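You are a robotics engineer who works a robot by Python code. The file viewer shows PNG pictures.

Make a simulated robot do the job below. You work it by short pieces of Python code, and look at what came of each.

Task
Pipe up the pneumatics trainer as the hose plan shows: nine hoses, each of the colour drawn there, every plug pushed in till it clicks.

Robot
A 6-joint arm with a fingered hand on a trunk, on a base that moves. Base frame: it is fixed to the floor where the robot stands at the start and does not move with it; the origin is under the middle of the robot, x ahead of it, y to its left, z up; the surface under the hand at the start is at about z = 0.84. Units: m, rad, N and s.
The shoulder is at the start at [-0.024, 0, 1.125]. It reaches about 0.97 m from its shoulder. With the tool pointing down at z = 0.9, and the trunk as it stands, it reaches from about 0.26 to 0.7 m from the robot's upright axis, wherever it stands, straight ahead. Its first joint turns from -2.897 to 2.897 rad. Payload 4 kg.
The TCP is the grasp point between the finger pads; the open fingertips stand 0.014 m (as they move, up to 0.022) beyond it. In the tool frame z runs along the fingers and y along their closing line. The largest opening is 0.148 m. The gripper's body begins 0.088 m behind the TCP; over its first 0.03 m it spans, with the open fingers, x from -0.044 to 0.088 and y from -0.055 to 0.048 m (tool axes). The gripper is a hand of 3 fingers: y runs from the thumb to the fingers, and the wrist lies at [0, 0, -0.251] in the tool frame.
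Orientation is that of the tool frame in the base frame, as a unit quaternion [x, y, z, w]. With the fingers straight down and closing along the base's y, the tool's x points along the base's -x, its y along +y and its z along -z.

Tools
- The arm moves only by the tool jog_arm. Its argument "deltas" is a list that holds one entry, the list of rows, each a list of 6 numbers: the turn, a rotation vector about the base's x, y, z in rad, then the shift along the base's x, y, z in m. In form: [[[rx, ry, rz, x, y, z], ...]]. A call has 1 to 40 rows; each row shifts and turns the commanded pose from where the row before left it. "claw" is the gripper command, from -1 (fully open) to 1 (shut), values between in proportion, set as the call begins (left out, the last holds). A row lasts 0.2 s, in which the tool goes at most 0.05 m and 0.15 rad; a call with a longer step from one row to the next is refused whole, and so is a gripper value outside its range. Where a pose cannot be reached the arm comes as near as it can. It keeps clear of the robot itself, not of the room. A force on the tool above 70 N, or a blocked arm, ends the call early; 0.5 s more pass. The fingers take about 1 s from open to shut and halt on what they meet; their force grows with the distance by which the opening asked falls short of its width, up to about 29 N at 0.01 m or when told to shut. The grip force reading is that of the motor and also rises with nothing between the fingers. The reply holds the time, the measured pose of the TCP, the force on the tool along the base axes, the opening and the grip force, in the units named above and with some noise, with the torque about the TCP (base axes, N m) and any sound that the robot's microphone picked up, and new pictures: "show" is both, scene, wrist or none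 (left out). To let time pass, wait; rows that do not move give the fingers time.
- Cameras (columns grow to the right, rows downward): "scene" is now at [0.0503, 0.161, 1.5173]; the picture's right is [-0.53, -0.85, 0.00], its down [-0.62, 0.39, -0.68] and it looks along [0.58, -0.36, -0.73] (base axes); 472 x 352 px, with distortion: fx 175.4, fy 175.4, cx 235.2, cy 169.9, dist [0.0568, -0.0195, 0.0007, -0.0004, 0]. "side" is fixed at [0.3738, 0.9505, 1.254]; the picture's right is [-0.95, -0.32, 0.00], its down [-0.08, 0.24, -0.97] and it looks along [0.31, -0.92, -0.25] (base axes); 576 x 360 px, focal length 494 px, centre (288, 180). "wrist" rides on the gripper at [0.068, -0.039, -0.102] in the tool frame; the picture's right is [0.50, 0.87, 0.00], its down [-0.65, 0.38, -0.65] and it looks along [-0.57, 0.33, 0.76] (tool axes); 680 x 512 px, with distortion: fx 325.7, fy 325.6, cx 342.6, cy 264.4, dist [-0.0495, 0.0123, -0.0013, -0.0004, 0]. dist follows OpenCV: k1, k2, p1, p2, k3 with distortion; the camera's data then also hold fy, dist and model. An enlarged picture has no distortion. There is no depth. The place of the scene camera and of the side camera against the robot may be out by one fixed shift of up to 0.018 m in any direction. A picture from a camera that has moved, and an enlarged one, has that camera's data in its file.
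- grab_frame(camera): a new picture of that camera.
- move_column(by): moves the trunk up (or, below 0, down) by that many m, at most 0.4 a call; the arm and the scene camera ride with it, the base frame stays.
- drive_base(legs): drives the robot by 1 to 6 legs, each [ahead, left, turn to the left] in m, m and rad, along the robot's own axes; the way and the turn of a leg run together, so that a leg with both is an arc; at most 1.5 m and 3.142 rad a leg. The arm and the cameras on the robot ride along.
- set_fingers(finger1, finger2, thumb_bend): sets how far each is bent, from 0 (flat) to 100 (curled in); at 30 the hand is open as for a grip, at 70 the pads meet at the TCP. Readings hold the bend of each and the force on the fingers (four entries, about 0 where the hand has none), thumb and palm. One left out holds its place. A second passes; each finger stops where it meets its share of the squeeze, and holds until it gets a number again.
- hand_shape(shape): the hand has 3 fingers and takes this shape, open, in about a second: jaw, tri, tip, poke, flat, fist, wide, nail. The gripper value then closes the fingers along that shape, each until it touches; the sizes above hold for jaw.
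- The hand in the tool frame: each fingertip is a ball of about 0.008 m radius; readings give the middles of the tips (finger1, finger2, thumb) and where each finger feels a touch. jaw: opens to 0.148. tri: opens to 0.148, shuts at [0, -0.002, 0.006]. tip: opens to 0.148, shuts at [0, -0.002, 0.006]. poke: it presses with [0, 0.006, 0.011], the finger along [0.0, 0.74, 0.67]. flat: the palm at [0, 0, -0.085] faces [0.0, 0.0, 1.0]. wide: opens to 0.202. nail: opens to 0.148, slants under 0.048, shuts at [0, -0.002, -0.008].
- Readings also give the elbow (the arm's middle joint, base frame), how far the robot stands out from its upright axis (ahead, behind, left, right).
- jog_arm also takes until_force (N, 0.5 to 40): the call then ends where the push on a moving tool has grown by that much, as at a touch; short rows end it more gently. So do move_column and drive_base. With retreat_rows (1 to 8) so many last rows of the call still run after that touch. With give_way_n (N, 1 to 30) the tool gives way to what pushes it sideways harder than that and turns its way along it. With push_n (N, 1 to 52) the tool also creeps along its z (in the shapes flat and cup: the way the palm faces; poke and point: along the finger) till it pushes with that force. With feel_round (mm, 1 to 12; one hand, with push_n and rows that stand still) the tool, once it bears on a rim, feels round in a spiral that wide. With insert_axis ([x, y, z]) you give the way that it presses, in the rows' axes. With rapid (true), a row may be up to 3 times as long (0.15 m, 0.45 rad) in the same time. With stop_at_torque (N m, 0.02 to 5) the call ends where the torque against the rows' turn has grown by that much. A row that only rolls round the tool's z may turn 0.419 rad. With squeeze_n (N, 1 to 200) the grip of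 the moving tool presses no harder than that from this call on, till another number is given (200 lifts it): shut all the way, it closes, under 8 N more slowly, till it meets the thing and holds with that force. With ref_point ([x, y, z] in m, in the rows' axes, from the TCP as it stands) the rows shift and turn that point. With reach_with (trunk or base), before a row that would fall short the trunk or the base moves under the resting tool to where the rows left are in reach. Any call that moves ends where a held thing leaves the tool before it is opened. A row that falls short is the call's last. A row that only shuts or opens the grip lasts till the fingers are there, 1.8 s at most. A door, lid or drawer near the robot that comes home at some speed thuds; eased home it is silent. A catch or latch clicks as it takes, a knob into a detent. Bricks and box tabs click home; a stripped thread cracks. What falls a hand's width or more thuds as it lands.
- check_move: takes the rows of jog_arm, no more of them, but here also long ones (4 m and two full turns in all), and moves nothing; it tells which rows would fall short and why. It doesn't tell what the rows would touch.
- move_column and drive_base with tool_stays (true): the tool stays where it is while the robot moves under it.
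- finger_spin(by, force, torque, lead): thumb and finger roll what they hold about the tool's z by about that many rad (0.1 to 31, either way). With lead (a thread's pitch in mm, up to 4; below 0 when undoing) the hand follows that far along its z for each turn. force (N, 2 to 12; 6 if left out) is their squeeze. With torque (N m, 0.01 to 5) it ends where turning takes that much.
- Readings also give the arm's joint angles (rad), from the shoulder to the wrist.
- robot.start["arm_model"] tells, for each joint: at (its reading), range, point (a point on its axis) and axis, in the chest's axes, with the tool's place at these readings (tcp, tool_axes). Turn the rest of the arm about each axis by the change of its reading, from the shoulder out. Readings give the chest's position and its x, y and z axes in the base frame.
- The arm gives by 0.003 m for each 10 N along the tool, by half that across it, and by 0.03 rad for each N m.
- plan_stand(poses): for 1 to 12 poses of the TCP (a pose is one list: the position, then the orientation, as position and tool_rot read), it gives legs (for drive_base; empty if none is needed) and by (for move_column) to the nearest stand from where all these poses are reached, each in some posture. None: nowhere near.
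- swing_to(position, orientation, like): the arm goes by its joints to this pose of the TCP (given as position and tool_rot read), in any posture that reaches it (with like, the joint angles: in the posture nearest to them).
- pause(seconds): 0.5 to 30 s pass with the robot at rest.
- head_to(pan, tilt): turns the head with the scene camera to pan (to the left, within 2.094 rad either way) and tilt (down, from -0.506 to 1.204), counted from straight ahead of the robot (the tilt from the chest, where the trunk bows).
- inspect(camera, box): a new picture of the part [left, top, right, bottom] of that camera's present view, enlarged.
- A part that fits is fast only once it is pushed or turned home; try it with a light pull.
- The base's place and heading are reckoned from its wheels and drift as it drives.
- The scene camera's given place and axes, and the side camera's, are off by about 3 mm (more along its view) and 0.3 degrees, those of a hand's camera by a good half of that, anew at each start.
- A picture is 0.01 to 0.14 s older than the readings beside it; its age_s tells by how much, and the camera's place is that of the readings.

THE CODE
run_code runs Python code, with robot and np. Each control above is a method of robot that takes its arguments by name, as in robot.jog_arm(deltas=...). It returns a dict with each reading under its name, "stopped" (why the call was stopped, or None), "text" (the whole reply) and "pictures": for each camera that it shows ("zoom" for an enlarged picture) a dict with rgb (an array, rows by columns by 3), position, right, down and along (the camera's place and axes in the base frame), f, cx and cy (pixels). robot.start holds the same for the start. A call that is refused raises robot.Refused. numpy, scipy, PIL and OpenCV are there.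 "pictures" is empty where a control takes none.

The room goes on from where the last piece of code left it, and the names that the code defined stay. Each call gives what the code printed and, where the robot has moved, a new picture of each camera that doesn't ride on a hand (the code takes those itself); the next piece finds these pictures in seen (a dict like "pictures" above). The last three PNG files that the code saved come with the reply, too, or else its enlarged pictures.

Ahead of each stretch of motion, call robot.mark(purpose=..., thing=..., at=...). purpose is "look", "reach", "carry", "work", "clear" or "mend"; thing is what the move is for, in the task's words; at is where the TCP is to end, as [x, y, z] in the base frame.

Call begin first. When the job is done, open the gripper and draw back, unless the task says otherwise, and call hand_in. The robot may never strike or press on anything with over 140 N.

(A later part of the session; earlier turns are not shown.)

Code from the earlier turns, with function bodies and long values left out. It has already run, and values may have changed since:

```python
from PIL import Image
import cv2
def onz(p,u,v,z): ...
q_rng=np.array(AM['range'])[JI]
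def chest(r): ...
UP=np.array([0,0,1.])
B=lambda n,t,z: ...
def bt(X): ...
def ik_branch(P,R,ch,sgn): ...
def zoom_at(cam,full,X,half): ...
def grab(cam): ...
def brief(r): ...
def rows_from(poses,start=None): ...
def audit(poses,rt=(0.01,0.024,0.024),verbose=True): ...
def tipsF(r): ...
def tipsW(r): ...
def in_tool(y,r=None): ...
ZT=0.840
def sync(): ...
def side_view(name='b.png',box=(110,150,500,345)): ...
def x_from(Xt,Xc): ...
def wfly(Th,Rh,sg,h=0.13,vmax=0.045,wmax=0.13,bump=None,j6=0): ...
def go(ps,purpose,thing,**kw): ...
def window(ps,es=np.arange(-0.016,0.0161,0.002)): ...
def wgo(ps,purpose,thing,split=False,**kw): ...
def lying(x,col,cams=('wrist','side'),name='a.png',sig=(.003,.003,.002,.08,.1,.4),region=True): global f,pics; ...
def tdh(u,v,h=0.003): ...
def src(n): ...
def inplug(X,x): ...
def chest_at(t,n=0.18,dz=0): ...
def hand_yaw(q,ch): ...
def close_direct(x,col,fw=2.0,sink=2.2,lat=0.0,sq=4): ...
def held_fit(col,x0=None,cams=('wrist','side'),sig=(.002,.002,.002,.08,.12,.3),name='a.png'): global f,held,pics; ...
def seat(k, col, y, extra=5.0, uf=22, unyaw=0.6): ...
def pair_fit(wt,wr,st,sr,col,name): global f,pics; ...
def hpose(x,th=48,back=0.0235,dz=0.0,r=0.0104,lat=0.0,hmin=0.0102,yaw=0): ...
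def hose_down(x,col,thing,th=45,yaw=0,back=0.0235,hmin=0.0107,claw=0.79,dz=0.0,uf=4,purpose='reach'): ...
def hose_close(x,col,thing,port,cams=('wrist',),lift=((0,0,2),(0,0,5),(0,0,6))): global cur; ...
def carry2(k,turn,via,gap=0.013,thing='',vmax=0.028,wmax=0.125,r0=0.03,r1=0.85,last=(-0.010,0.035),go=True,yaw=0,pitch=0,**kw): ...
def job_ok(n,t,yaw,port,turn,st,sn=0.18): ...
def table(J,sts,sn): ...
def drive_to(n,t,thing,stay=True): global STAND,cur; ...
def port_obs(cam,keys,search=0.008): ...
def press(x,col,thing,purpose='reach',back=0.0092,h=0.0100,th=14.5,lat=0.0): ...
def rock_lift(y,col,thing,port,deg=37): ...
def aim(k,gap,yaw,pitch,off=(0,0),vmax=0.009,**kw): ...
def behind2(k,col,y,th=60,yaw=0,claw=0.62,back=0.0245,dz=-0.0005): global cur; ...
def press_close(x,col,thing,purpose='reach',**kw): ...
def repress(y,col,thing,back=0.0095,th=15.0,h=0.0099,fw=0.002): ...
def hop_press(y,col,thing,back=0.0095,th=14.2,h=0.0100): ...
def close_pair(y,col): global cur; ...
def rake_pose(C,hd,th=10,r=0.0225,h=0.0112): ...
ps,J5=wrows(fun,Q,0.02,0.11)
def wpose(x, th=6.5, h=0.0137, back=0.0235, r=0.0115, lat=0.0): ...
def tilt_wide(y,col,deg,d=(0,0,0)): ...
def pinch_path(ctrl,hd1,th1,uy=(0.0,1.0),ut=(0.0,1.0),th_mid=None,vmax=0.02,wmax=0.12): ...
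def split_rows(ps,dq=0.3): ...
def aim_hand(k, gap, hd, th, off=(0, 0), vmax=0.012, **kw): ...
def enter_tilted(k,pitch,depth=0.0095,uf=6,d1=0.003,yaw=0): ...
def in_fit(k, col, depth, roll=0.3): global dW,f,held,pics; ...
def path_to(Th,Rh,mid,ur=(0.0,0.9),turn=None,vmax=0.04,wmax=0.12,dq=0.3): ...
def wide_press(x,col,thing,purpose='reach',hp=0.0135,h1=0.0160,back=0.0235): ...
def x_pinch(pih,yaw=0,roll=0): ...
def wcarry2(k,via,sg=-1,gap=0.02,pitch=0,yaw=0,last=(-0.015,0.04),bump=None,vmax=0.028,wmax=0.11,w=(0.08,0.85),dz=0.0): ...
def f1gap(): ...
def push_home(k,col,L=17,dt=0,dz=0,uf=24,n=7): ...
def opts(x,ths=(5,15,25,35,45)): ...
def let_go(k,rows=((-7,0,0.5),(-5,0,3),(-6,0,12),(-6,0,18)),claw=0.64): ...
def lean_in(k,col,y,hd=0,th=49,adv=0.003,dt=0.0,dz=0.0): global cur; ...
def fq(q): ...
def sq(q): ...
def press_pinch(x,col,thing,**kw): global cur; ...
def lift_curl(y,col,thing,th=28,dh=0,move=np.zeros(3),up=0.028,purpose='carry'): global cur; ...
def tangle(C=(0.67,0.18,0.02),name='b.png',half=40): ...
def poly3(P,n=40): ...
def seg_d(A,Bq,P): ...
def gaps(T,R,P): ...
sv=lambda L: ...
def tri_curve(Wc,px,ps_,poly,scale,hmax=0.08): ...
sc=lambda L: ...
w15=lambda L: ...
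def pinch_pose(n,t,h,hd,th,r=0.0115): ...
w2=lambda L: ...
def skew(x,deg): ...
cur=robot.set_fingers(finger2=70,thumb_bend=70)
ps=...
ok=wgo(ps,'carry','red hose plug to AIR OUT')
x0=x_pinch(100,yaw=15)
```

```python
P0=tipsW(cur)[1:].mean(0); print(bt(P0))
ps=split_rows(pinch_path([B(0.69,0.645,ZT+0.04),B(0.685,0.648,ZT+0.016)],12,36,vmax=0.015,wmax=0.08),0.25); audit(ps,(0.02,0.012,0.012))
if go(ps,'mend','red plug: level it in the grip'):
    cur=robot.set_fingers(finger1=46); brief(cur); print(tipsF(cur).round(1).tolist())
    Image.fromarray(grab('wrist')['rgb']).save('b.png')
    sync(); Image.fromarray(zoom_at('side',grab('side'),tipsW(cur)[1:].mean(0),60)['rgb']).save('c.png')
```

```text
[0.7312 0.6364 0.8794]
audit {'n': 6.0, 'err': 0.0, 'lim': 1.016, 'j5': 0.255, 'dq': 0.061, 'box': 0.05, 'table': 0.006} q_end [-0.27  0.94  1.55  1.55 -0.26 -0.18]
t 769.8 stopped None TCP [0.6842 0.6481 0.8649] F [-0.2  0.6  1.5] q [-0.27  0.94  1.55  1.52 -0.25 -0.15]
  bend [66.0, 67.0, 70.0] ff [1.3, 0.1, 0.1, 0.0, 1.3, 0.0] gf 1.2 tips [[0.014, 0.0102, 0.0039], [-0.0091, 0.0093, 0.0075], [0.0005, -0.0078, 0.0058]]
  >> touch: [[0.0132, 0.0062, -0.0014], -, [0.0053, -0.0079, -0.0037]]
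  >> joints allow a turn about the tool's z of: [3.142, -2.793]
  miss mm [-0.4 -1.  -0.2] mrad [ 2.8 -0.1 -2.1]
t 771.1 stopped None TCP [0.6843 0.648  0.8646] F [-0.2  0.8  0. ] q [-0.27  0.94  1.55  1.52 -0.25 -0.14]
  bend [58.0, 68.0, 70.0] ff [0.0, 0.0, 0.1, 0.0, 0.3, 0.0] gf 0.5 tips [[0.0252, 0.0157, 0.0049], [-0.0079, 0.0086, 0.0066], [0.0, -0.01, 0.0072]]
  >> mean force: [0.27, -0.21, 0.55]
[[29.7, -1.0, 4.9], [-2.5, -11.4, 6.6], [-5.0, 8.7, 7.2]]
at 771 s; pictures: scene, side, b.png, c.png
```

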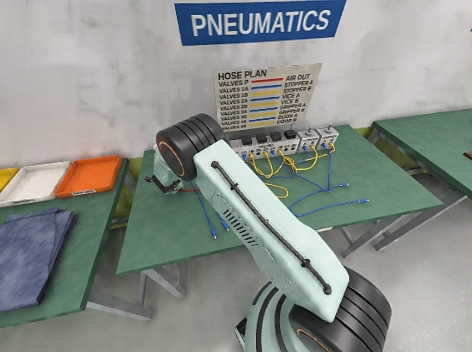

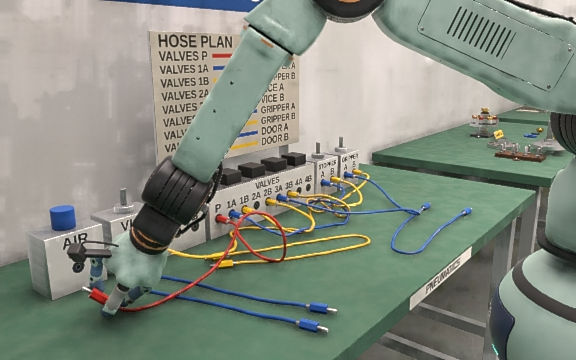

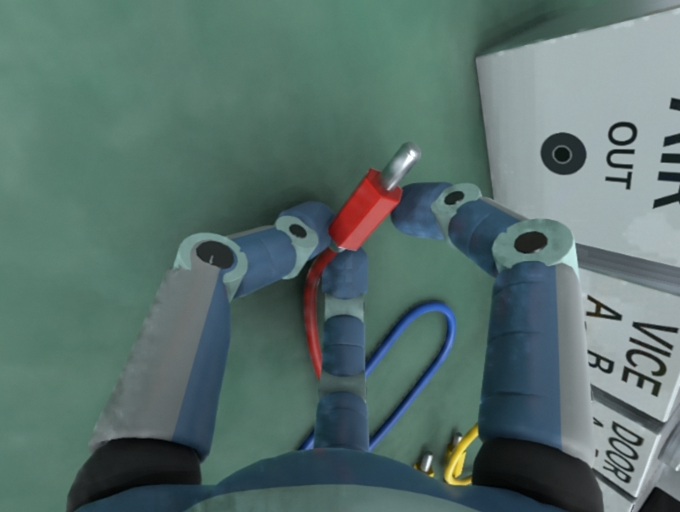

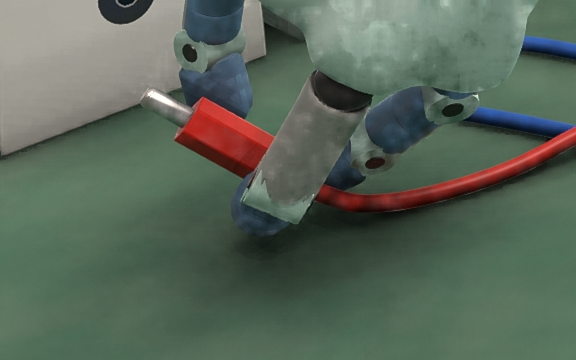

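```python
x0=x_pinch(80,yaw=25)
y=held_fit('r',x0=x0,cams=('wrist','side'),sig=(.004,.004,.004,.2,.2,.4))
side_view('c.png',box=(10,150,400,345))
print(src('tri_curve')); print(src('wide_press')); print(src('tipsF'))
```

```text
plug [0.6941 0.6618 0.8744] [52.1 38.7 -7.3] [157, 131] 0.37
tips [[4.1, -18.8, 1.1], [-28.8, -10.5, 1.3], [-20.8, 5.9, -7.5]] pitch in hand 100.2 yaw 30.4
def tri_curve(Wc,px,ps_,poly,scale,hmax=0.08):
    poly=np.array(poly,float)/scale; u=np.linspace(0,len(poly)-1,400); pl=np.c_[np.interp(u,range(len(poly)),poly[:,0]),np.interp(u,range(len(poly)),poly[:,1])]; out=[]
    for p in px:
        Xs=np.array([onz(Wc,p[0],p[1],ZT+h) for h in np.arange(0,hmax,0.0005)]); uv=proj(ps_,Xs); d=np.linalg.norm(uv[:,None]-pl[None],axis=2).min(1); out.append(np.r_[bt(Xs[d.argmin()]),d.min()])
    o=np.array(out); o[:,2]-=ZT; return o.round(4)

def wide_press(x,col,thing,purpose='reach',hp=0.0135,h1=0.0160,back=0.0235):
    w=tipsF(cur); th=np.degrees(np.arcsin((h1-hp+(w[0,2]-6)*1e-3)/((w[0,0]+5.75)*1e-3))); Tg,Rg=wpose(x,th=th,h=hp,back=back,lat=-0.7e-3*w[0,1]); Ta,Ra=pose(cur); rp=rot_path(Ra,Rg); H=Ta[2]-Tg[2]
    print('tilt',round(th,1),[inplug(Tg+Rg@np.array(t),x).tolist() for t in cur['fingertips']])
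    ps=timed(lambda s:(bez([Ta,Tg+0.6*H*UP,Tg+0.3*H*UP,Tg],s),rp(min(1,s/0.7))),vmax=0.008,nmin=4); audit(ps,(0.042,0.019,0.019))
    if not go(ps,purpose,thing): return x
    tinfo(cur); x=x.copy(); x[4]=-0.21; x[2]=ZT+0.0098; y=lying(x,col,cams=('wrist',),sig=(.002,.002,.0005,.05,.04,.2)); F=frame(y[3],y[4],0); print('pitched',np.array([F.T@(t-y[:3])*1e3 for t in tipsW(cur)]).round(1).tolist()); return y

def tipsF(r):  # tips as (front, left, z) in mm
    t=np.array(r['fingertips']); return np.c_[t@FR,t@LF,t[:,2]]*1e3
at 771 s; pictures: a.png, c.png
```

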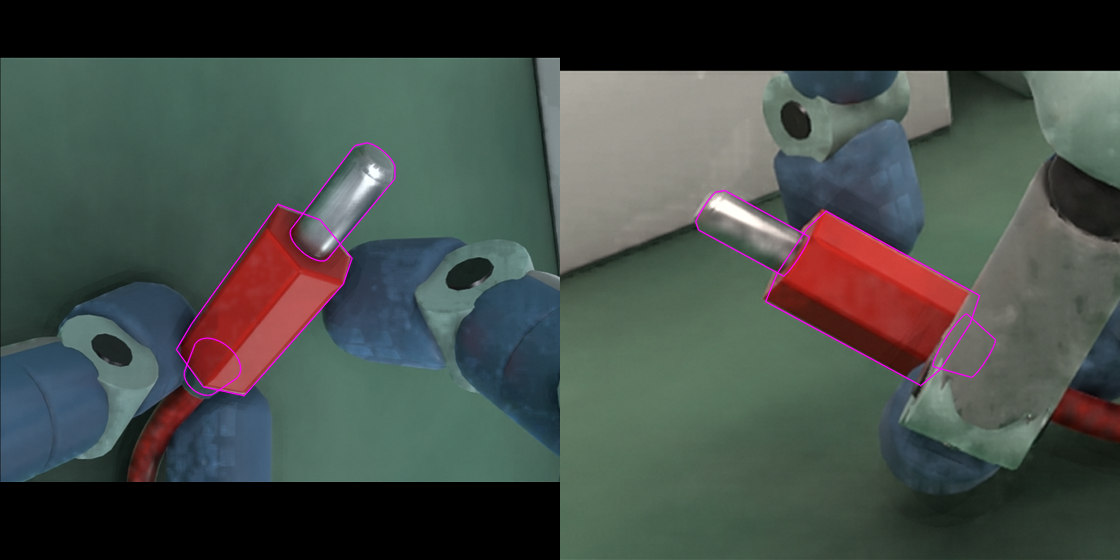

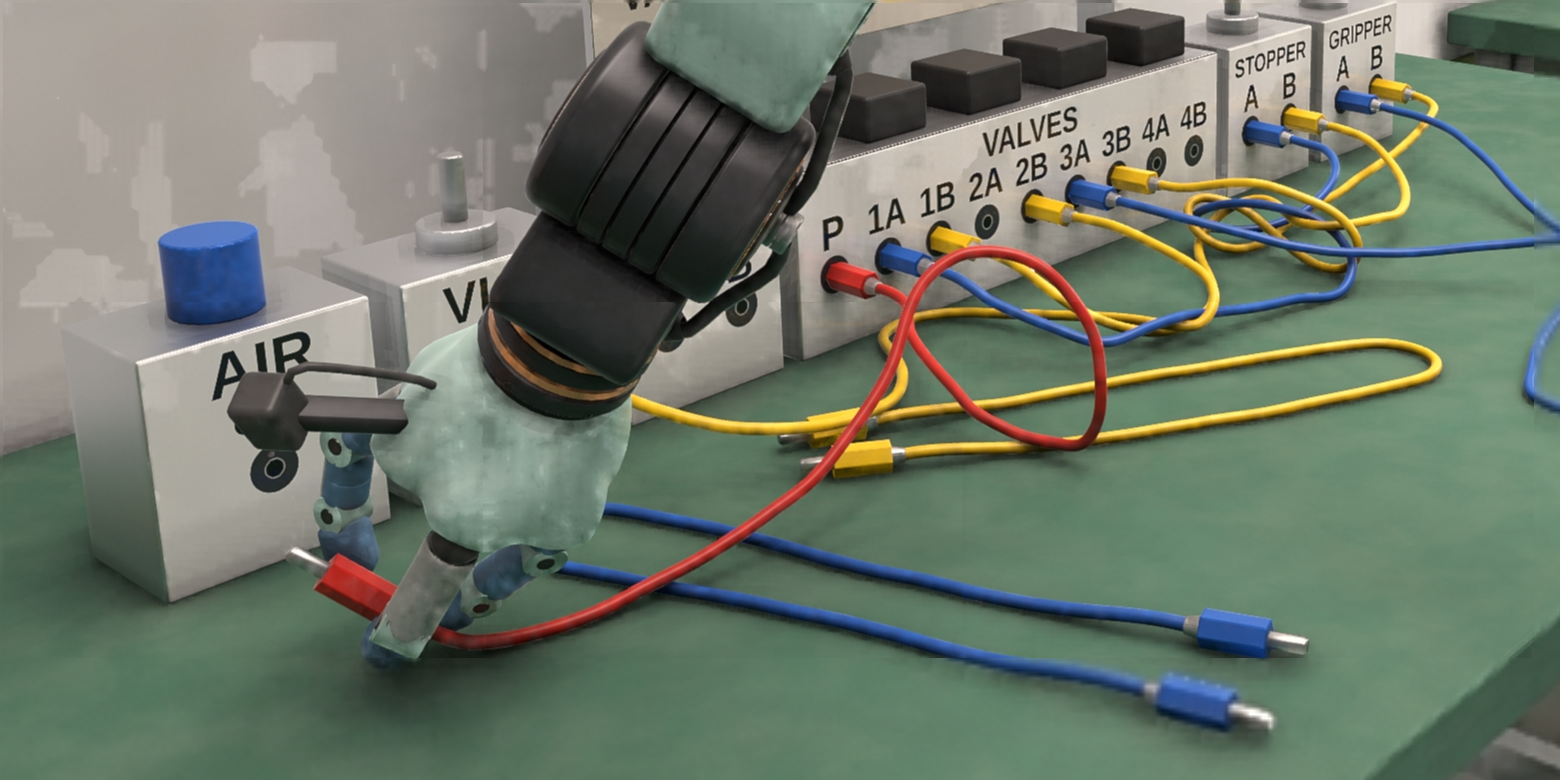

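```python
for hd,th in ((70,32),(80,32),(80,25)):
    ps=split_rows(pinch_path([B(0.675,0.675,ZT+0.018),B(0.665,0.71,ZT+0.0165)],hd,th,vmax=0.012,wmax=0.11),0.25); audit(ps,(0.055,0.012,0.012))
    print(robot.check_move(deltas=[rows_from(ps)])['text'][:200])
print(cur['fingertips'])
```

```text
audit {'n': 22.0, 'err': 0.0, 'lim': 0.271, 'j5': 0.015, 'dq': 0.532, 'box': 0.066, 'table': 0.005} q_end [-0.15  1.01  1.33 -2.24 -0.45  2.7 ]
every row is in reach
fingertips at the last pose, as now bent (base frame): [[0.893, 0.448, 0.876], [0.881, 0.422, 0.856], [0.865, 0.433, 0.856]]
audit {'n': 24.0, 'err': 0.0, 'lim': 0.348, 'j5': 0.024, 'dq': 0.372, 'box': 0.066, 'table': 0.005} q_end [-0.13  1.05  1.24 -2.3  -0.59  2.6 ]
every row is in reach
fingertips at the last pose, as now bent (base frame): [[0.889, 0.451, 0.876], [0.882, 0.423, 0.856], [0.865, 0.431, 0.855]]
audit {'n': 22.0, 'err': 0.0, 'lim': -1.014, 'j5': 0.039, 'dq': 0.422, 'box': 0.066, 'table': 0.005} q_end [-0.16  1.07  1.15  3.7  -0.64 -3.39]
would fall short: row 15, 16, 17, 18, 19, 20, 22 (row 15: joint 4 at its end (1 is at the shoulder); short by 0.005 m and 0.105 rad; another posture of the arm reaches the last pose; with reach_with t
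[[0.0252, 0.0157, 0.0049], [-0.0079, 0.0086, 0.0066], [0.0, -0.01, 0.0072]]
at 771 s; pictures: scene, side
```

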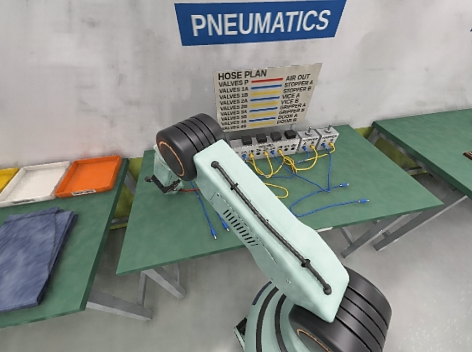

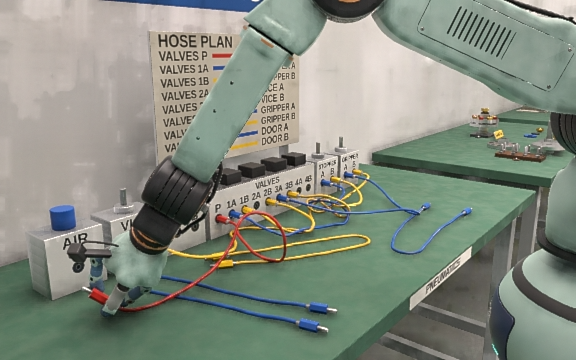

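```python
ps=split_rows(pinch_path([B(0.675,0.675,ZT+0.021),B(0.668,0.725,ZT+0.020)],76,47,ut=(0,0.45),vmax=0.012,wmax=0.11),0.25); au=audit(ps,(0.055,0.012,0.012))
if au['j5']>0.1 and au['table']>0.002 and go(ps,'mend','red plug: line the hand up with the hose',until_force=3.5):
    print(tipsF(cur).round(1).tolist(),bt(cur['force']) if 'force' in cur else '')
    Image.fromarray(grab('wrist')['rgb']).save('b.png'); side_view('c.png',box=(0,150,390,345))
```

```text
audit {'n': 18.0, 'err': 0.0, 'lim': 0.881, 'j5': 0.234, 'dq': 0.245, 'box': 0.066, 'table': 0.006} q_end [-0.09  1.06  1.37 -1.64 -0.6   2.  ]
t 775.6 stopped None TCP [0.6664 0.7233 0.8665] F [-0.4 -0.4 -0.9] q [-0.09  1.06  1.36 -1.66 -0.6   2.02]
  bend [46.0, 69.0, 70.0] ff [0.0, 0.0, 0.1, 0.0, 0.1, 0.0] gf 0.1 tips [[0.0466, 0.0264, 0.0058], [-0.0072, 0.0057, 0.0074], [0.0, -0.01, 0.0072]]
  >> joints allow a turn about the tool's z of: [0.873, -4.887]
  miss mm [ 0.3  0.4 -1. ] mrad [-5.6  4.3  3. ]
[[53.6, 0.4, 5.8], [-3.4, -8.5, 7.4], [-5.0, 8.7, 7.2]]
at 776 s; pictures: scene, side, b.png, c.png
```

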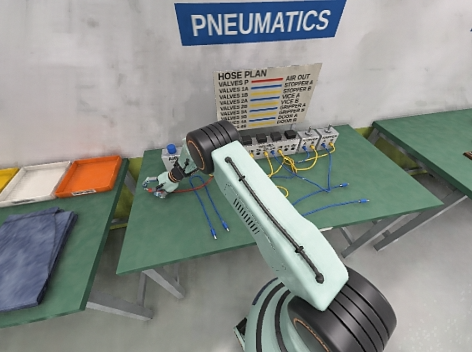

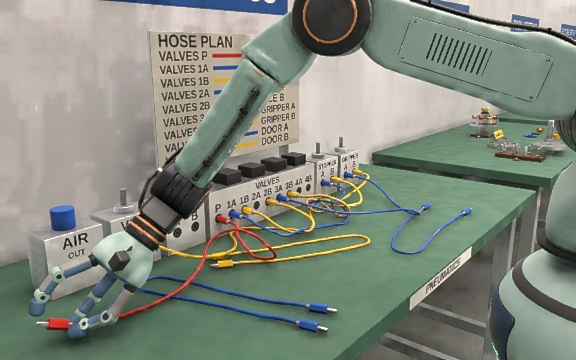

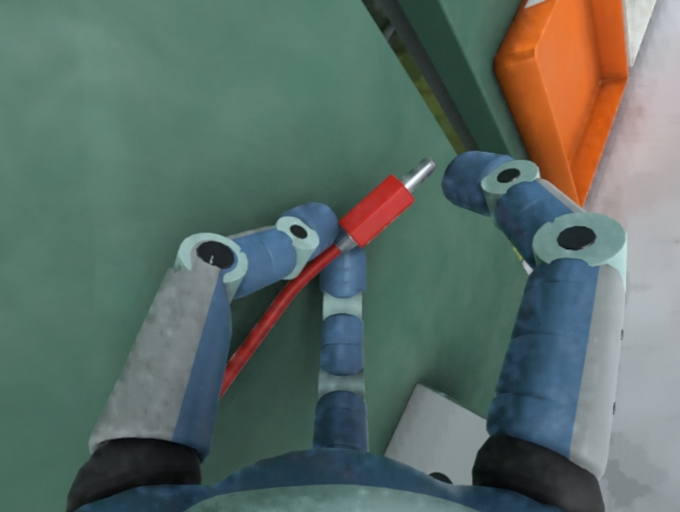

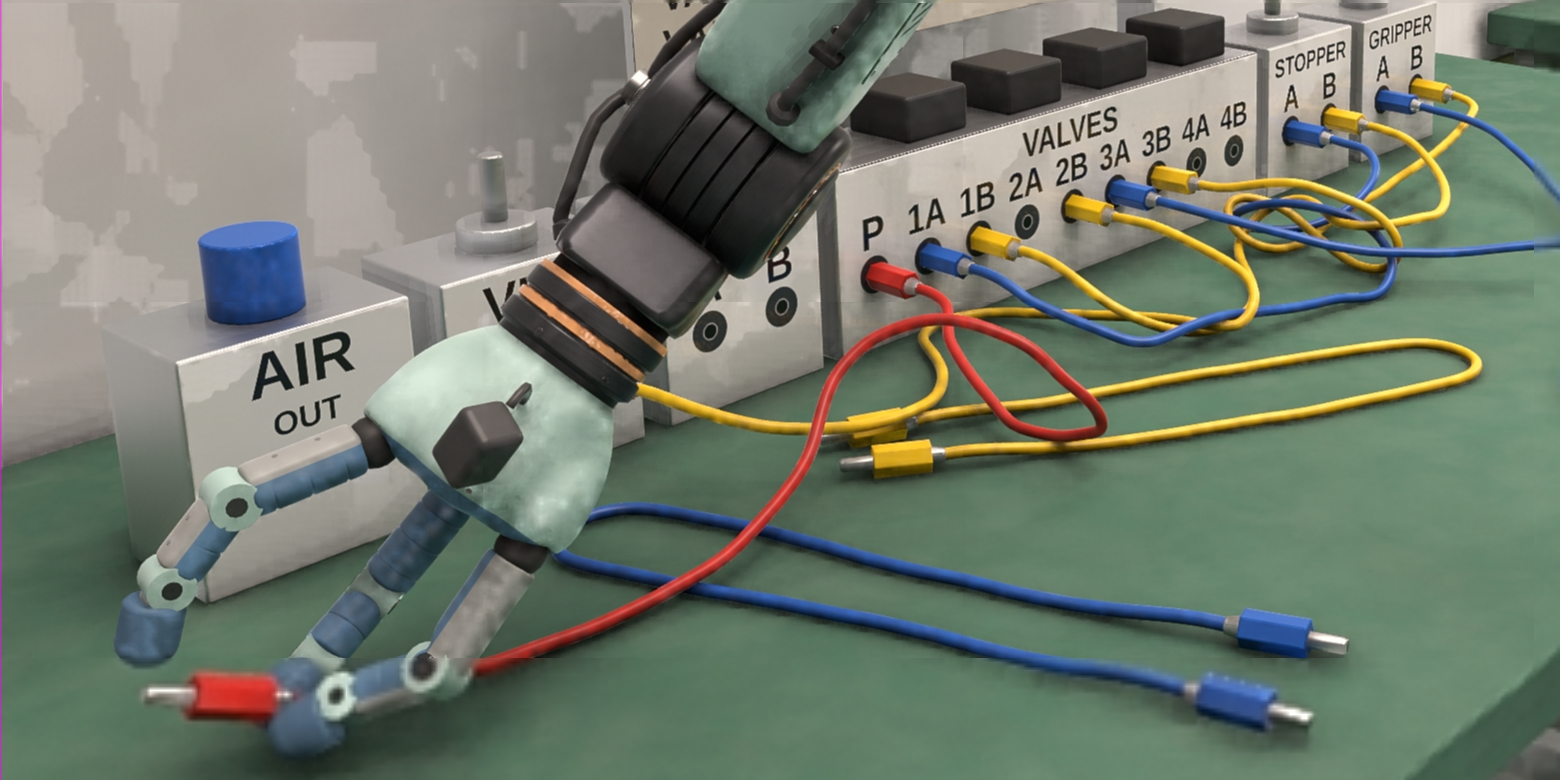

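```python
y=held_fit('r',x0=x_pinch(62,yaw=0),cams=('wrist','side'),sig=(.004,.004,.004,.15,.15,.4))
```

```text
plug [0.6661 0.7432 0.8748] [83.6 24.9 -9.6] [108, 165] 0.31
tips [[29.9, -6.1, 15.4], [-23.2, -9.9, -6.8], [-22.7, 7.3, -8.2]] pitch in hand 68.5 yaw 6.9
at 776 s; pictures: a.png
```

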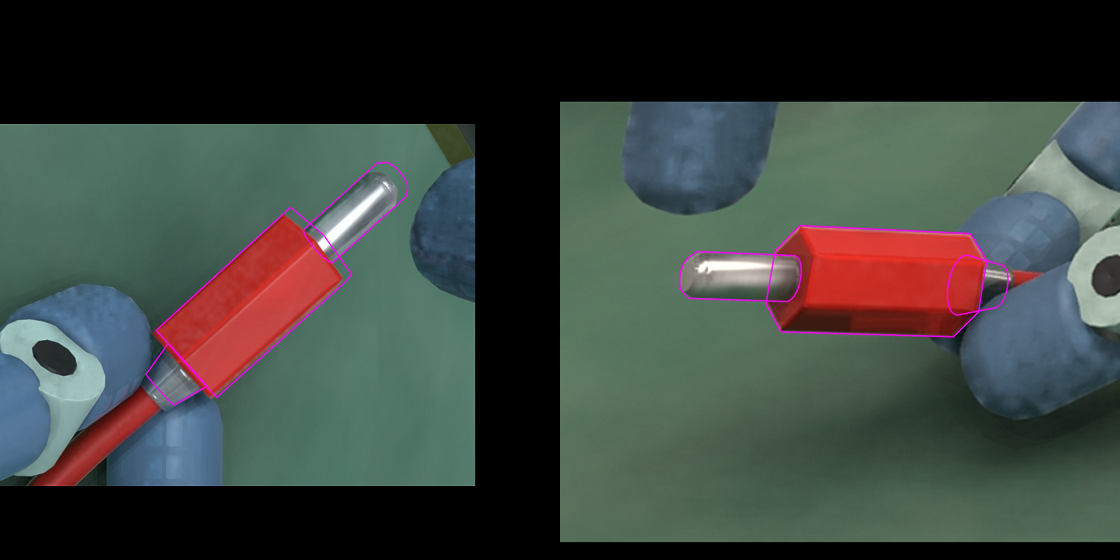

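```python
ch=chest(cur)
for hd in (76,80,84):
    print(hd,ik_branch(*pinch_pose(0.695,0.72,0.0137,hd,5),ch,-1).round(2))
ps=split_rows(pinch_path([B(0.695,0.722,ZT+0.0145)],80,28,vmax=0.012,wmax=0.09),0.25); au=audit(ps,(0.055,0.012,0.012))
if au['j5']>0.1 and au['table']>0.001 and go(ps,'mend','red plug: re-seat the pinch'):
    print(tipsF(cur).round(1).tolist())
    y=held_fit('r',x0=x_pinch(72,yaw=0)+np.r_[0,0,0.005,0,0,0],cams=('wrist','side'),sig=(.004,.004,.004,.15,.15,.4))
```

```text
Traceback (most recent call last):
  File "code482", line 4, in <module>
    print(hd,ik_branch(*pinch_pose(0.695,0.72,0.0137,hd,5),ch,-1).round(2))
             ^^^^^^^^^^^^^^^^^^^^^^^^^^^^^^^^^^^^^^^^^^^^^^^^^^^^^^^^^^
AttributeError: 'NoneType' object has no attribute 'round'
at 776 s; pictures: none, as the robot has not moved
```

```python
ch=chest(cur)
for n,t in ((0.695,0.72),(0.667,0.72),(0.667,0.69),(0.64,0.70),(0.62,0.68)):
    for th in (5,10,15):
        q=ik_branch(*pinch_pose(n,t,0.0137,80,th),ch,-1); print(n,t,th,None if q is None else q.round(2))
print(q_rng)
```

```text
0.695 0.72 5 None
0.695 0.72 10 [-0.22  1.38  0.42 -3.02 -1.15 -2.96]
0.695 0.72 15 [-0.2   1.27  0.66 -2.92 -0.97 -3.05]
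0.667 0.72 5 [-0.27  1.31  0.57 -3.1  -1.13 -2.89]
0.667 0.72 10 [-0.24  1.22  0.76 -3.01 -0.97 -2.96]
0.667 0.72 15 [-0.22  1.17  0.9  -2.91 -0.84 -3.06]
0.667 0.69 5 [-0.23  1.21  0.78 -3.09 -1.02 -2.93]
0.667 0.69 10 [-0.21  1.15  0.91 -3.   -0.9  -3.01]
0.667 0.69 15 [-0.18  1.11  1.02 -2.88 -0.79 -3.12]
0.64 0.7 5 [-0.27  1.15  0.92 -3.09 -0.94 -2.9 ]
0.64 0.7 10 [-0.24  1.1   1.04 -2.99 -0.82 -2.99]
0.64 0.7 15 [-0.22  1.06  1.13 -2.87 -0.72 -3.11]
0.62 0.68 5 [-0.26  1.06  1.12 -3.08 -0.84 -2.92]
0.62 0.68 10 [-0.23  1.02  1.21 -2.98 -0.73 -3.02]
0.62 0.68 15 [-0.21  0.99  1.29 -2.84 -0.64  3.12]
[[-2.8623  2.8623]
 [-1.4661  2.0595]
 [ 0.0349  2.5656]
 [-2.8623  2.8623]
 [-2.0071  2.0071]
 [-3.002   3.002 ]]
at 776 s; pictures: none, as the robot has not moved
```

```python
ps=split_rows(pinch_path([B(0.662,0.70,ZT+0.0125)],66,38,vmax=0.012,wmax=0.09),0.25); au=audit(ps,(0.055,0.012,0.012))
if au['j5']>0.1 and au['table']>0.0 and go(ps,'mend','red plug: lay it down to pinch it anew'):
    cur=robot.set_fingers(finger1=52,finger2=64,thumb_bend=64); brief(cur); print(tipsF(cur).round(1).tolist())
    Image.fromarray(grab('wrist')['rgb']).save('b.png'); side_view('c.png',box=(0,150,390,345))
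```

```text
audit {'n': 5.0, 'err': 0.0, 'lim': 0.753, 'j5': 0.391, 'dq': 0.078, 'box': 0.096, 'table': 0.002} q_end [-0.13  0.99  1.46 -1.75 -0.39  2.25]
t 776.9 stopped None TCP [0.6632 0.6981 0.8627] F [-0.2 -0.1  0.5] q [-0.12  0.99  1.46 -1.74 -0.4   2.24]
  bend [46.0, 69.0, 70.0] ff [0.0, 0.1, 0.0, 0.0, 0.0, 0.1] gf 0.0 tips [[0.0466, 0.0264, 0.0058], [-0.0072, 0.0057, 0.0074], [0.0, -0.01, 0.0072]]
  >> joints allow a turn about the tool's z of: [0.698, -5.236]
  miss mm [ 1.7 -0.8  1.9] mrad [ 8.1 -0.5  2.1]
t 778.1 stopped None TCP [0.6629 0.6983 0.8627] F [0.1 0.1 0.4] q [-0.12  0.99  1.46 -1.74 -0.4   2.24]
  bend [52.0, 65.0, 64.0] ff [0.0, 0.0, 0.1, 0.0, 0.1, 0.0] gf 0.1 tips [[0.0356, 0.0213, 0.0059], [-0.0146, 0.009, 0.0076], [0.0005, -0.0195, 0.0069]]
  >> mean force: [0.2, -0.04, -0.15]
[[41.5, -0.6, 5.9], [-8.1, -15.1, 7.6], [-9.3, 17.1, 6.9]]
at 779 s; pictures: scene, side, b.png, c.png
```

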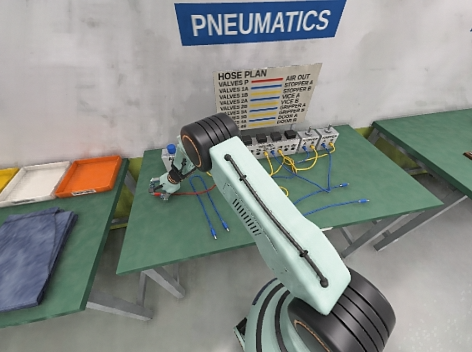

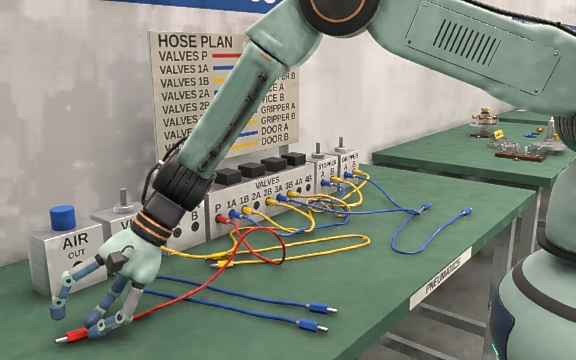

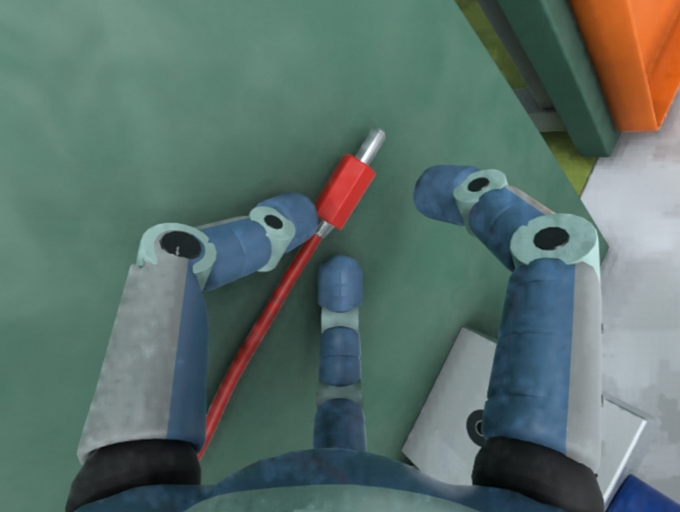

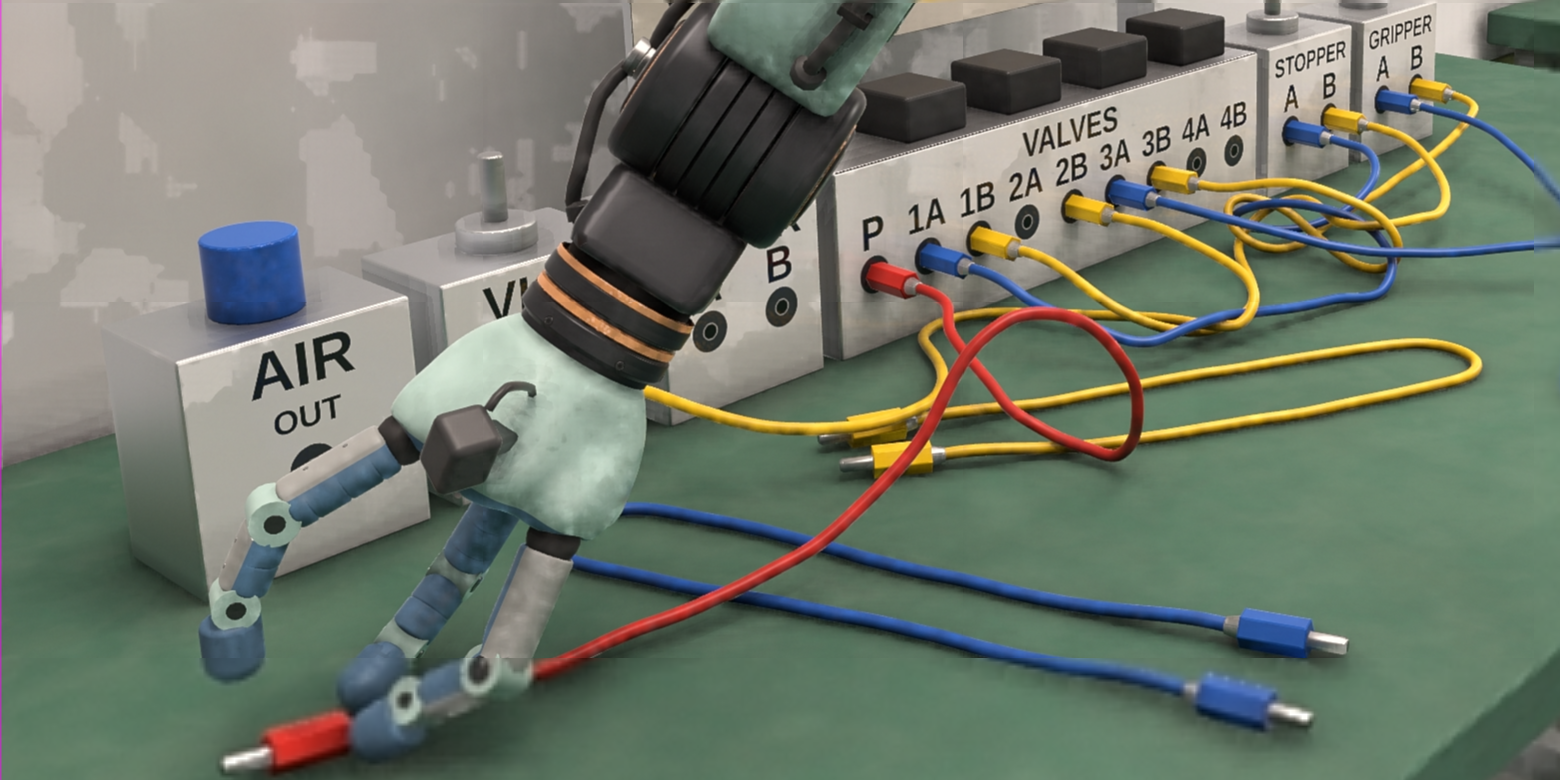

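```python
x=np.r_[B(0.658,0.728,ZT+0.007),np.radians(88),0,0]
x=lying(x,'r',cams=('wrist','side'),sig=(.005,.005,.0005,.12,.02,.4))
D=grab('side')
for uv in [(1120,458),(1035,312),(950,340),(950,385),(830,548),(700,607)]:
    u,v=uv[0]/4,150+uv[1]/4
    print(uv,[ (h,bt(onz(D,u,v,ZT+h))[:2].round(3).tolist()) for h in (0.003,0.02,0.04,0.06,0.08,0.1)])
S=grab('scene'); Image.fromarray(cv2.resize(zoom_at('scene',S,B(0.66,0.36,ZT+0.03),50)['rgb'],None,fx=2,fy=2,interpolation=cv2.INTER_CUBIC)).save('b.png')
```

```text
plug [0.6585 0.7215 0.8491] [84.8  7.  -4.1] [137, 150] 0.3
[[12.4, -17.9, 34.0], [-28.2, -19.5, 1.9], [-19.2, 11.5, 1.7]] [43.  11.  10.8]
(1120, 458) [(0.003, [0.598, 0.335]), (0.02, [0.574, 0.364]), (0.04, [0.545, 0.398]), (0.06, [0.516, 0.432]), (0.08, [0.488, 0.466]), (0.1, [0.459, 0.5])]
(1035, 312) [(0.003, [0.771, 0.208]), (0.02, [0.739, 0.242]), (0.04, [0.702, 0.282]), (0.06, [0.665, 0.322]), (0.08, [0.628, 0.363]), (0.1, [0.591, 0.403])]
(950, 340) [(0.003, [0.777, 0.273]), (0.02, [0.745, 0.304]), (0.04, [0.708, 0.341]), (0.06, [0.67, 0.378]), (0.08, [0.633, 0.415]), (0.1, [0.595, 0.452])]
(950, 385) [(0.003, [0.73, 0.321]), (0.02, [0.7, 0.35]), (0.04, [0.665, 0.385]), (0.06, [0.629, 0.419]), (0.08, [0.594, 0.454]), (0.1, [0.559, 0.488])]
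(830, 548) [(0.003, [0.636, 0.49]), (0.02, [0.61, 0.512]), (0.04, [0.58, 0.538]), (0.06, [0.549, 0.565]), (0.08, [0.519, 0.591]), (0.1, [0.488, 0.617])]
(700, 607) [(0.003, [0.638, 0.56]), (0.02, [0.612, 0.58]), (0.04, [0.582, 0.603]), (0.06, [0.551, 0.625]), (0.08, [0.52, 0.648]), (0.1, [0.49, 0.671])]
at 779 s; pictures: a.png, b.png
```

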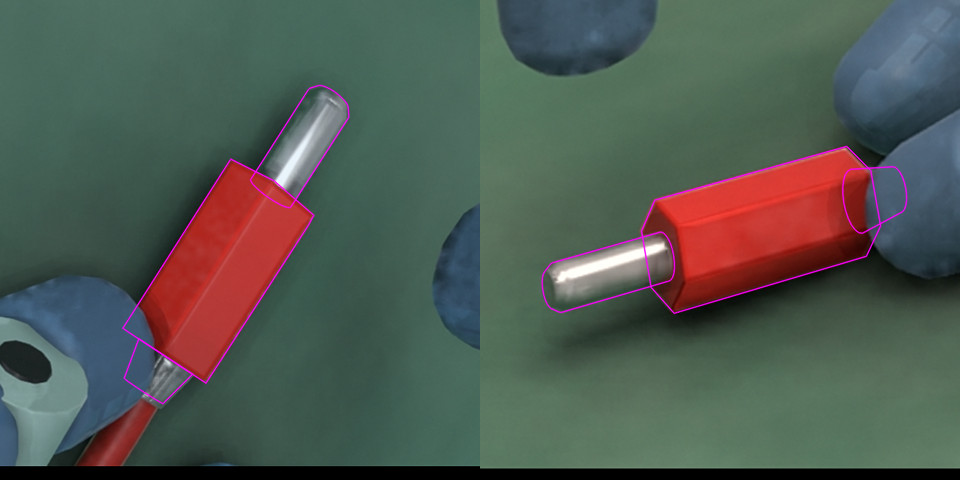

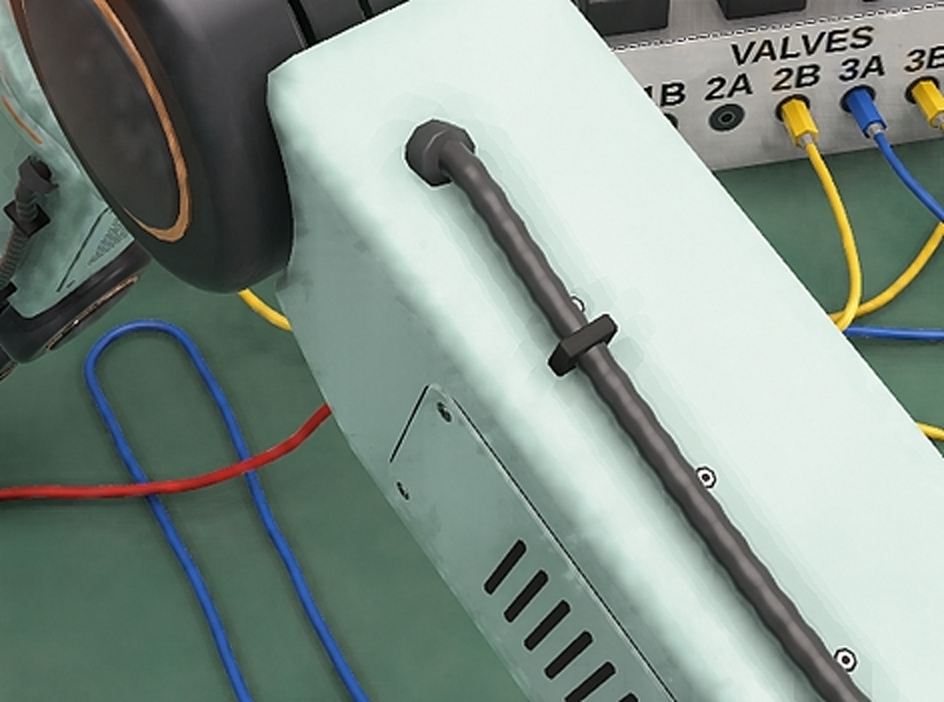

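```python
Th,Rh=wpose(x,th=5,h=0.0137+0.03)
ps=wfly(Th,Rh,+1,h=0.07,vmax=0.02,wmax=0.10); print(J5.round(2))
for p in ps: print(bt(p[0]).round(3),np.round([ (p[0]+p[1]@np.array(t))[2]-ZT for t in cur['fingertips']],3))
```

```text
q [-0.12  0.99  1.46 -1.75 -0.4   2.24] -> [-0.25  1.15  0.82  0.06  1.05  0.14] margin [0.76 6.  ] rows 15 clear [0.092 0.024]
[-0.38 -0.29 -0.19 -0.08  0.04  0.16  0.28  0.41  0.55  0.68  0.79  0.89  0.98  1.04  1.05]
[0.659 0.7   0.871] [0.052 0.02  0.019]
[0.656 0.7   0.883] [0.064 0.034 0.03 ]
[0.655 0.7   0.89 ] [0.069 0.042 0.035]
[0.654 0.7   0.893] [0.07  0.046 0.037]
[0.654 0.701 0.895] [0.069 0.05  0.039]
[0.654 0.701 0.897] [0.068 0.054 0.041]
[0.653 0.701 0.9  ] [0.067 0.058 0.043]
[0.654 0.702 0.902] [0.065 0.06  0.047]
[0.654 0.702 0.903] [0.062 0.061 0.049]
[0.655 0.702 0.902] [0.06 0.06 0.05]
[0.655 0.703 0.901] [0.057 0.057 0.05 ]
[0.656 0.703 0.9  ] [0.056 0.054 0.05 ]
[0.656 0.703 0.897] [0.054 0.05  0.049]
[0.657 0.703 0.895] [0.053 0.047 0.047]
[0.657 0.703 0.89 ] [0.048 0.042 0.042]
at 779 s; pictures: none, as the robot has not moved
```

```python
if wgo(ps,'mend','red plug: come upright over it',split=True):
    x=lying(x,'r',cams=('wrist','side'),sig=(.005,.005,.0005,.1,.05,.3)); print(tipsF(cur).round(1).tolist())
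```

```text
###################.#..
t 780.5 stopped None TCP [0.654  0.6996 0.9001] F [ 1.4  0.3 -0.2] q [-0.35  0.88  1.5  -0.99  0.29  1.35]
  bend [52.0, 64.0, 64.0] ff [0.0, 0.0, 0.1, 0.0, 0.1, 0.0] gf 0.1 tips [[0.0356, 0.0213, 0.0059], [-0.0167, 0.0095, 0.0074], [0.0005, -0.0195, 0.0069]]
  >> joints allow a turn about the tool's z of: [1.571, -4.363]
  miss mm [-0.2 -0.4  0.2] mrad [-3.9 -2.6  1.6]
t 782.5 stopped None TCP [0.6555 0.7035 0.8904] F [-0.7 -0.2  0.4] q [-0.25  1.14  0.83  0.06  1.05  0.14]
  bend [52.0, 64.0, 64.0] ff [0.0, 0.0, 0.0, 0.0, 0.1, 0.0] gf 0.0 tips [[0.0356, 0.0213, 0.0059], [-0.0167, 0.0095, 0.0074], [0.0005, -0.0195, 0.0069]]
  >> joints allow a turn about the tool's z of: [2.793, -3.142]
  miss mm [-1.3  0.2  0.2] mrad [ 0.4  4.9 -3.6]
plug [0.6822 0.661  0.8509] [96.8 12.4 25.3] [0, 1] 0.08
[[84.4, 11.5, 37.7], [31.3, 6.8, 31.6], [38.8, 39.6, 32.3]] [48.6 42.5 43.2]
[[41.5, -0.6, 5.9], [-9.7, -16.6, 7.4], [-9.3, 17.1, 6.9]]
at 782 s; pictures: scene, side, a.png
```

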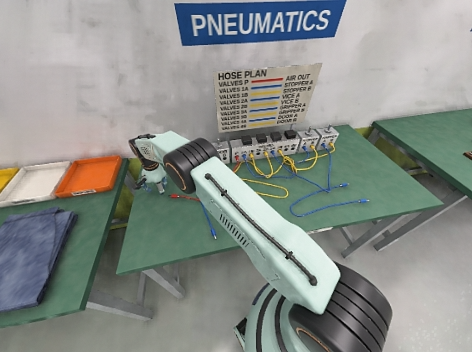

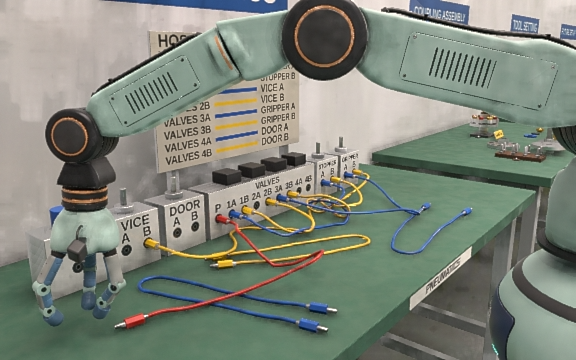

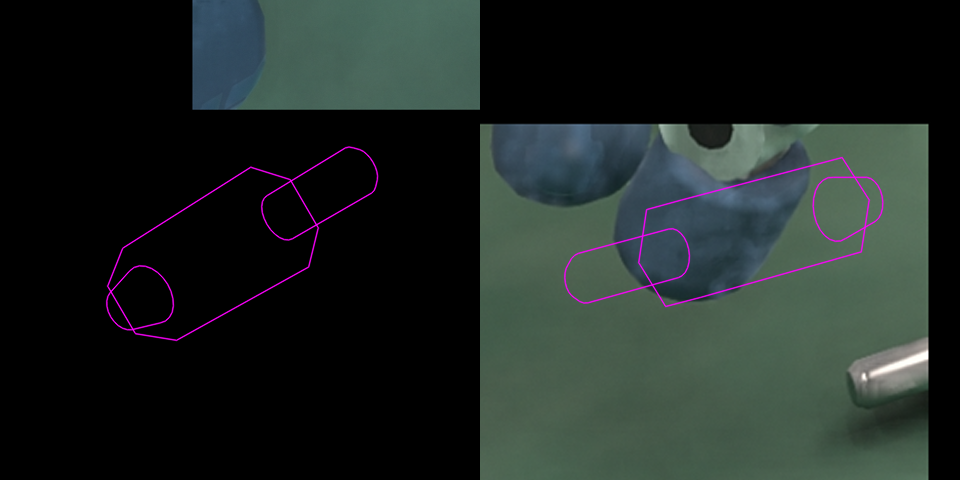

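```python
side_view('c.png',box=(60,150,450,345))
D=grab('side'); Xt=onz(D,114,327,ZT+0.007); Xr=onz(D,147,318,ZT+0.007); x=x_from(Xt,Xr); print(bt(x[:3]),np.degrees(x[3]))
x=lying(x,'r',cams=('wrist','side'),sig=(.005,.005,.0005,.12,.05,.4))
Image.fromarray(grab('wrist')['rgb']).save('b.png')
```

```text
[0.6311 0.644  0.847 ] 70.47951604786918
plug [0.6306 0.644  0.8482] [74.1 -1.5 20.8] [0, 158] 0.27
[[103.8, -1.8, 40.3], [56.7, -26.7, 34.3], [50.9, 6.5, 35.0]] [48.6 42.5 43.2]
at 782 s; pictures: c.png, a.png, b.png
```

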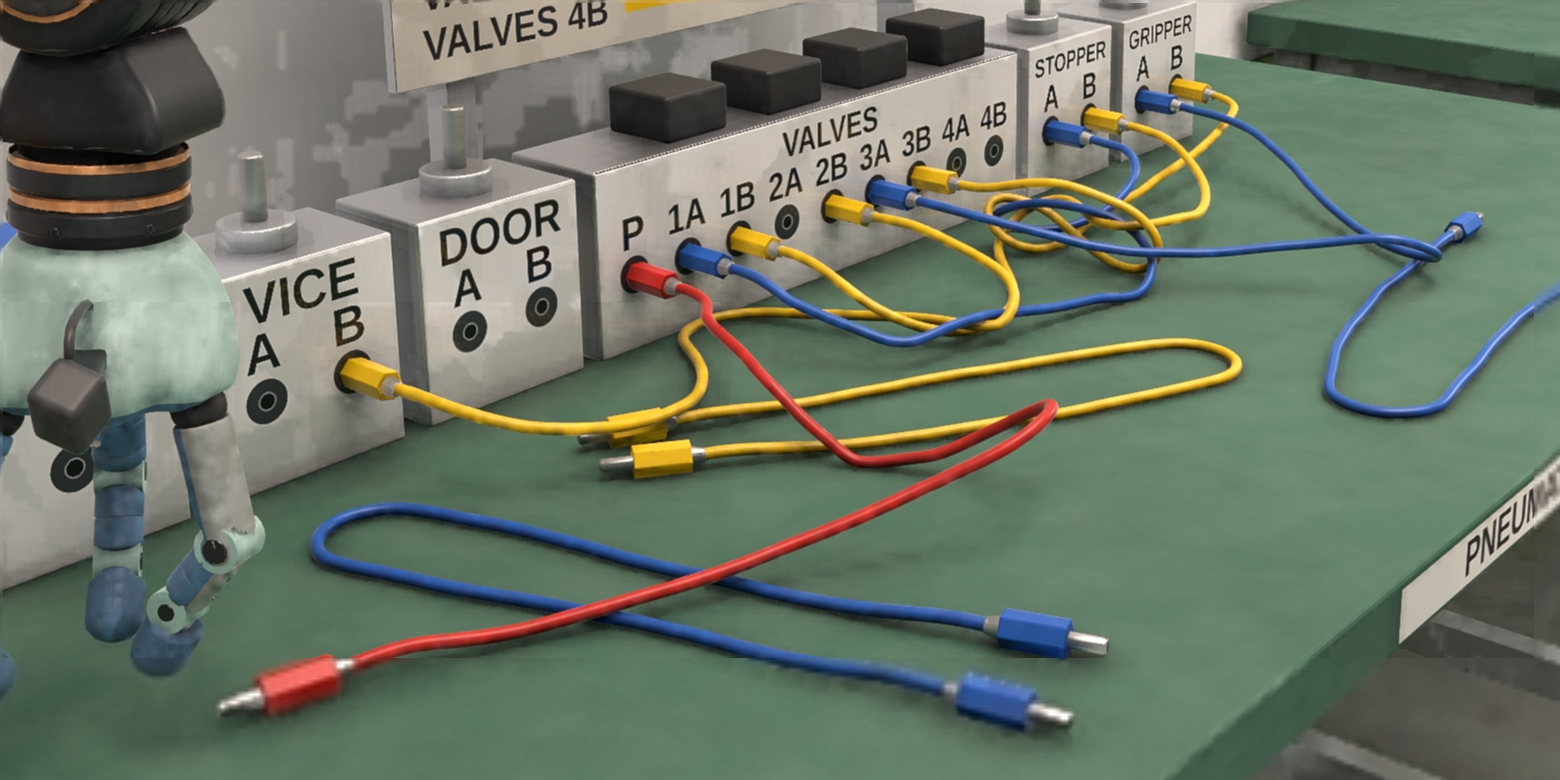

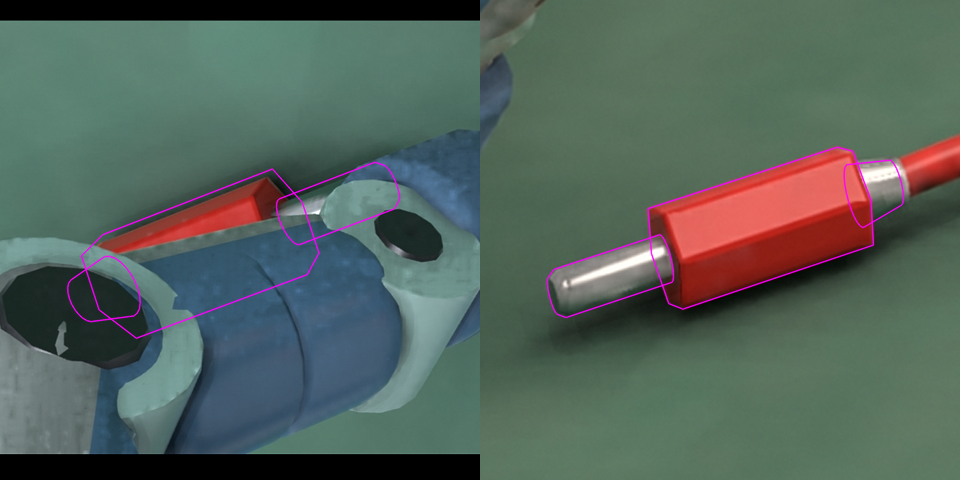

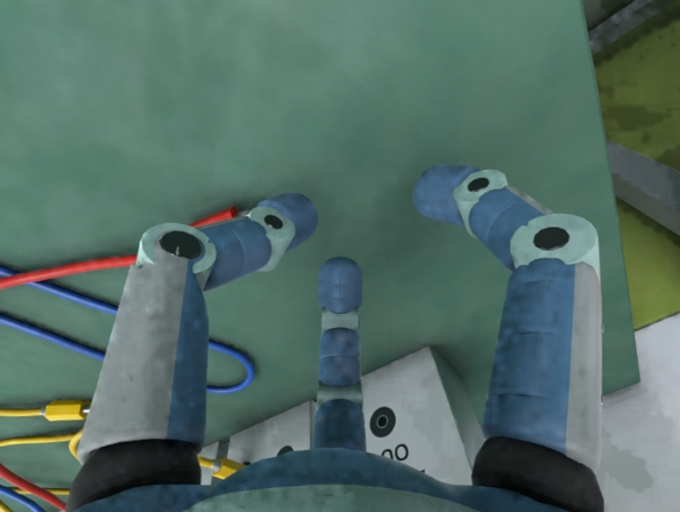

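```python
Th,Rh=wpose(x,th=5,h=0.0137+0.024)
ps=path_to(Th,Rh,[Th+0.008*UP],vmax=0.02); audit(ps,(0.042,0.019,0.019))
if go(ps,'reach','red hose plug'):
    x=lying(x,'r',cams=('wrist','side'),sig=(.003,.003,.0005,.05,.03,.2))
```

```text
audit {'n': 6.0, 'err': 0.0, 'lim': 0.864, 'j5': 0.777, 'dq': 0.119, 'box': 0.096, 'table': 0.026} q_end [-0.18  0.93  1.3   0.07  0.78  0.24]
t 784.0 stopped None TCP [0.6249 0.6282 0.8831] F [0.4 1.  0.5] q [-0.18  0.93  1.3   0.07  0.77  0.23]
  bend [52.0, 64.0, 64.0] ff [0.1, 0.1, 0.0, 0.1, 0.0, 0.1] gf 0.0 tips [[0.0356, 0.0213, 0.0059], [-0.0167, 0.0095, 0.0074], [0.0005, -0.0195, 0.0069]]
  >> joints allow a turn about the tool's z of: [2.793, -3.142]
  miss mm [-0.7  1.8 -1.1] mrad [ 2.4 -1.   5.5]
plug [0.6308 0.6432 0.8479] [75.2 -0.6 19.3] [166, 161] 0.37
[[24.6, -0.0, 33.4], [-26.5, -15.4, 27.3], [-25.7, 18.4, 27.8]] [41.3 35.2 35.6]
at 784 s; pictures: scene, side, a.png
```

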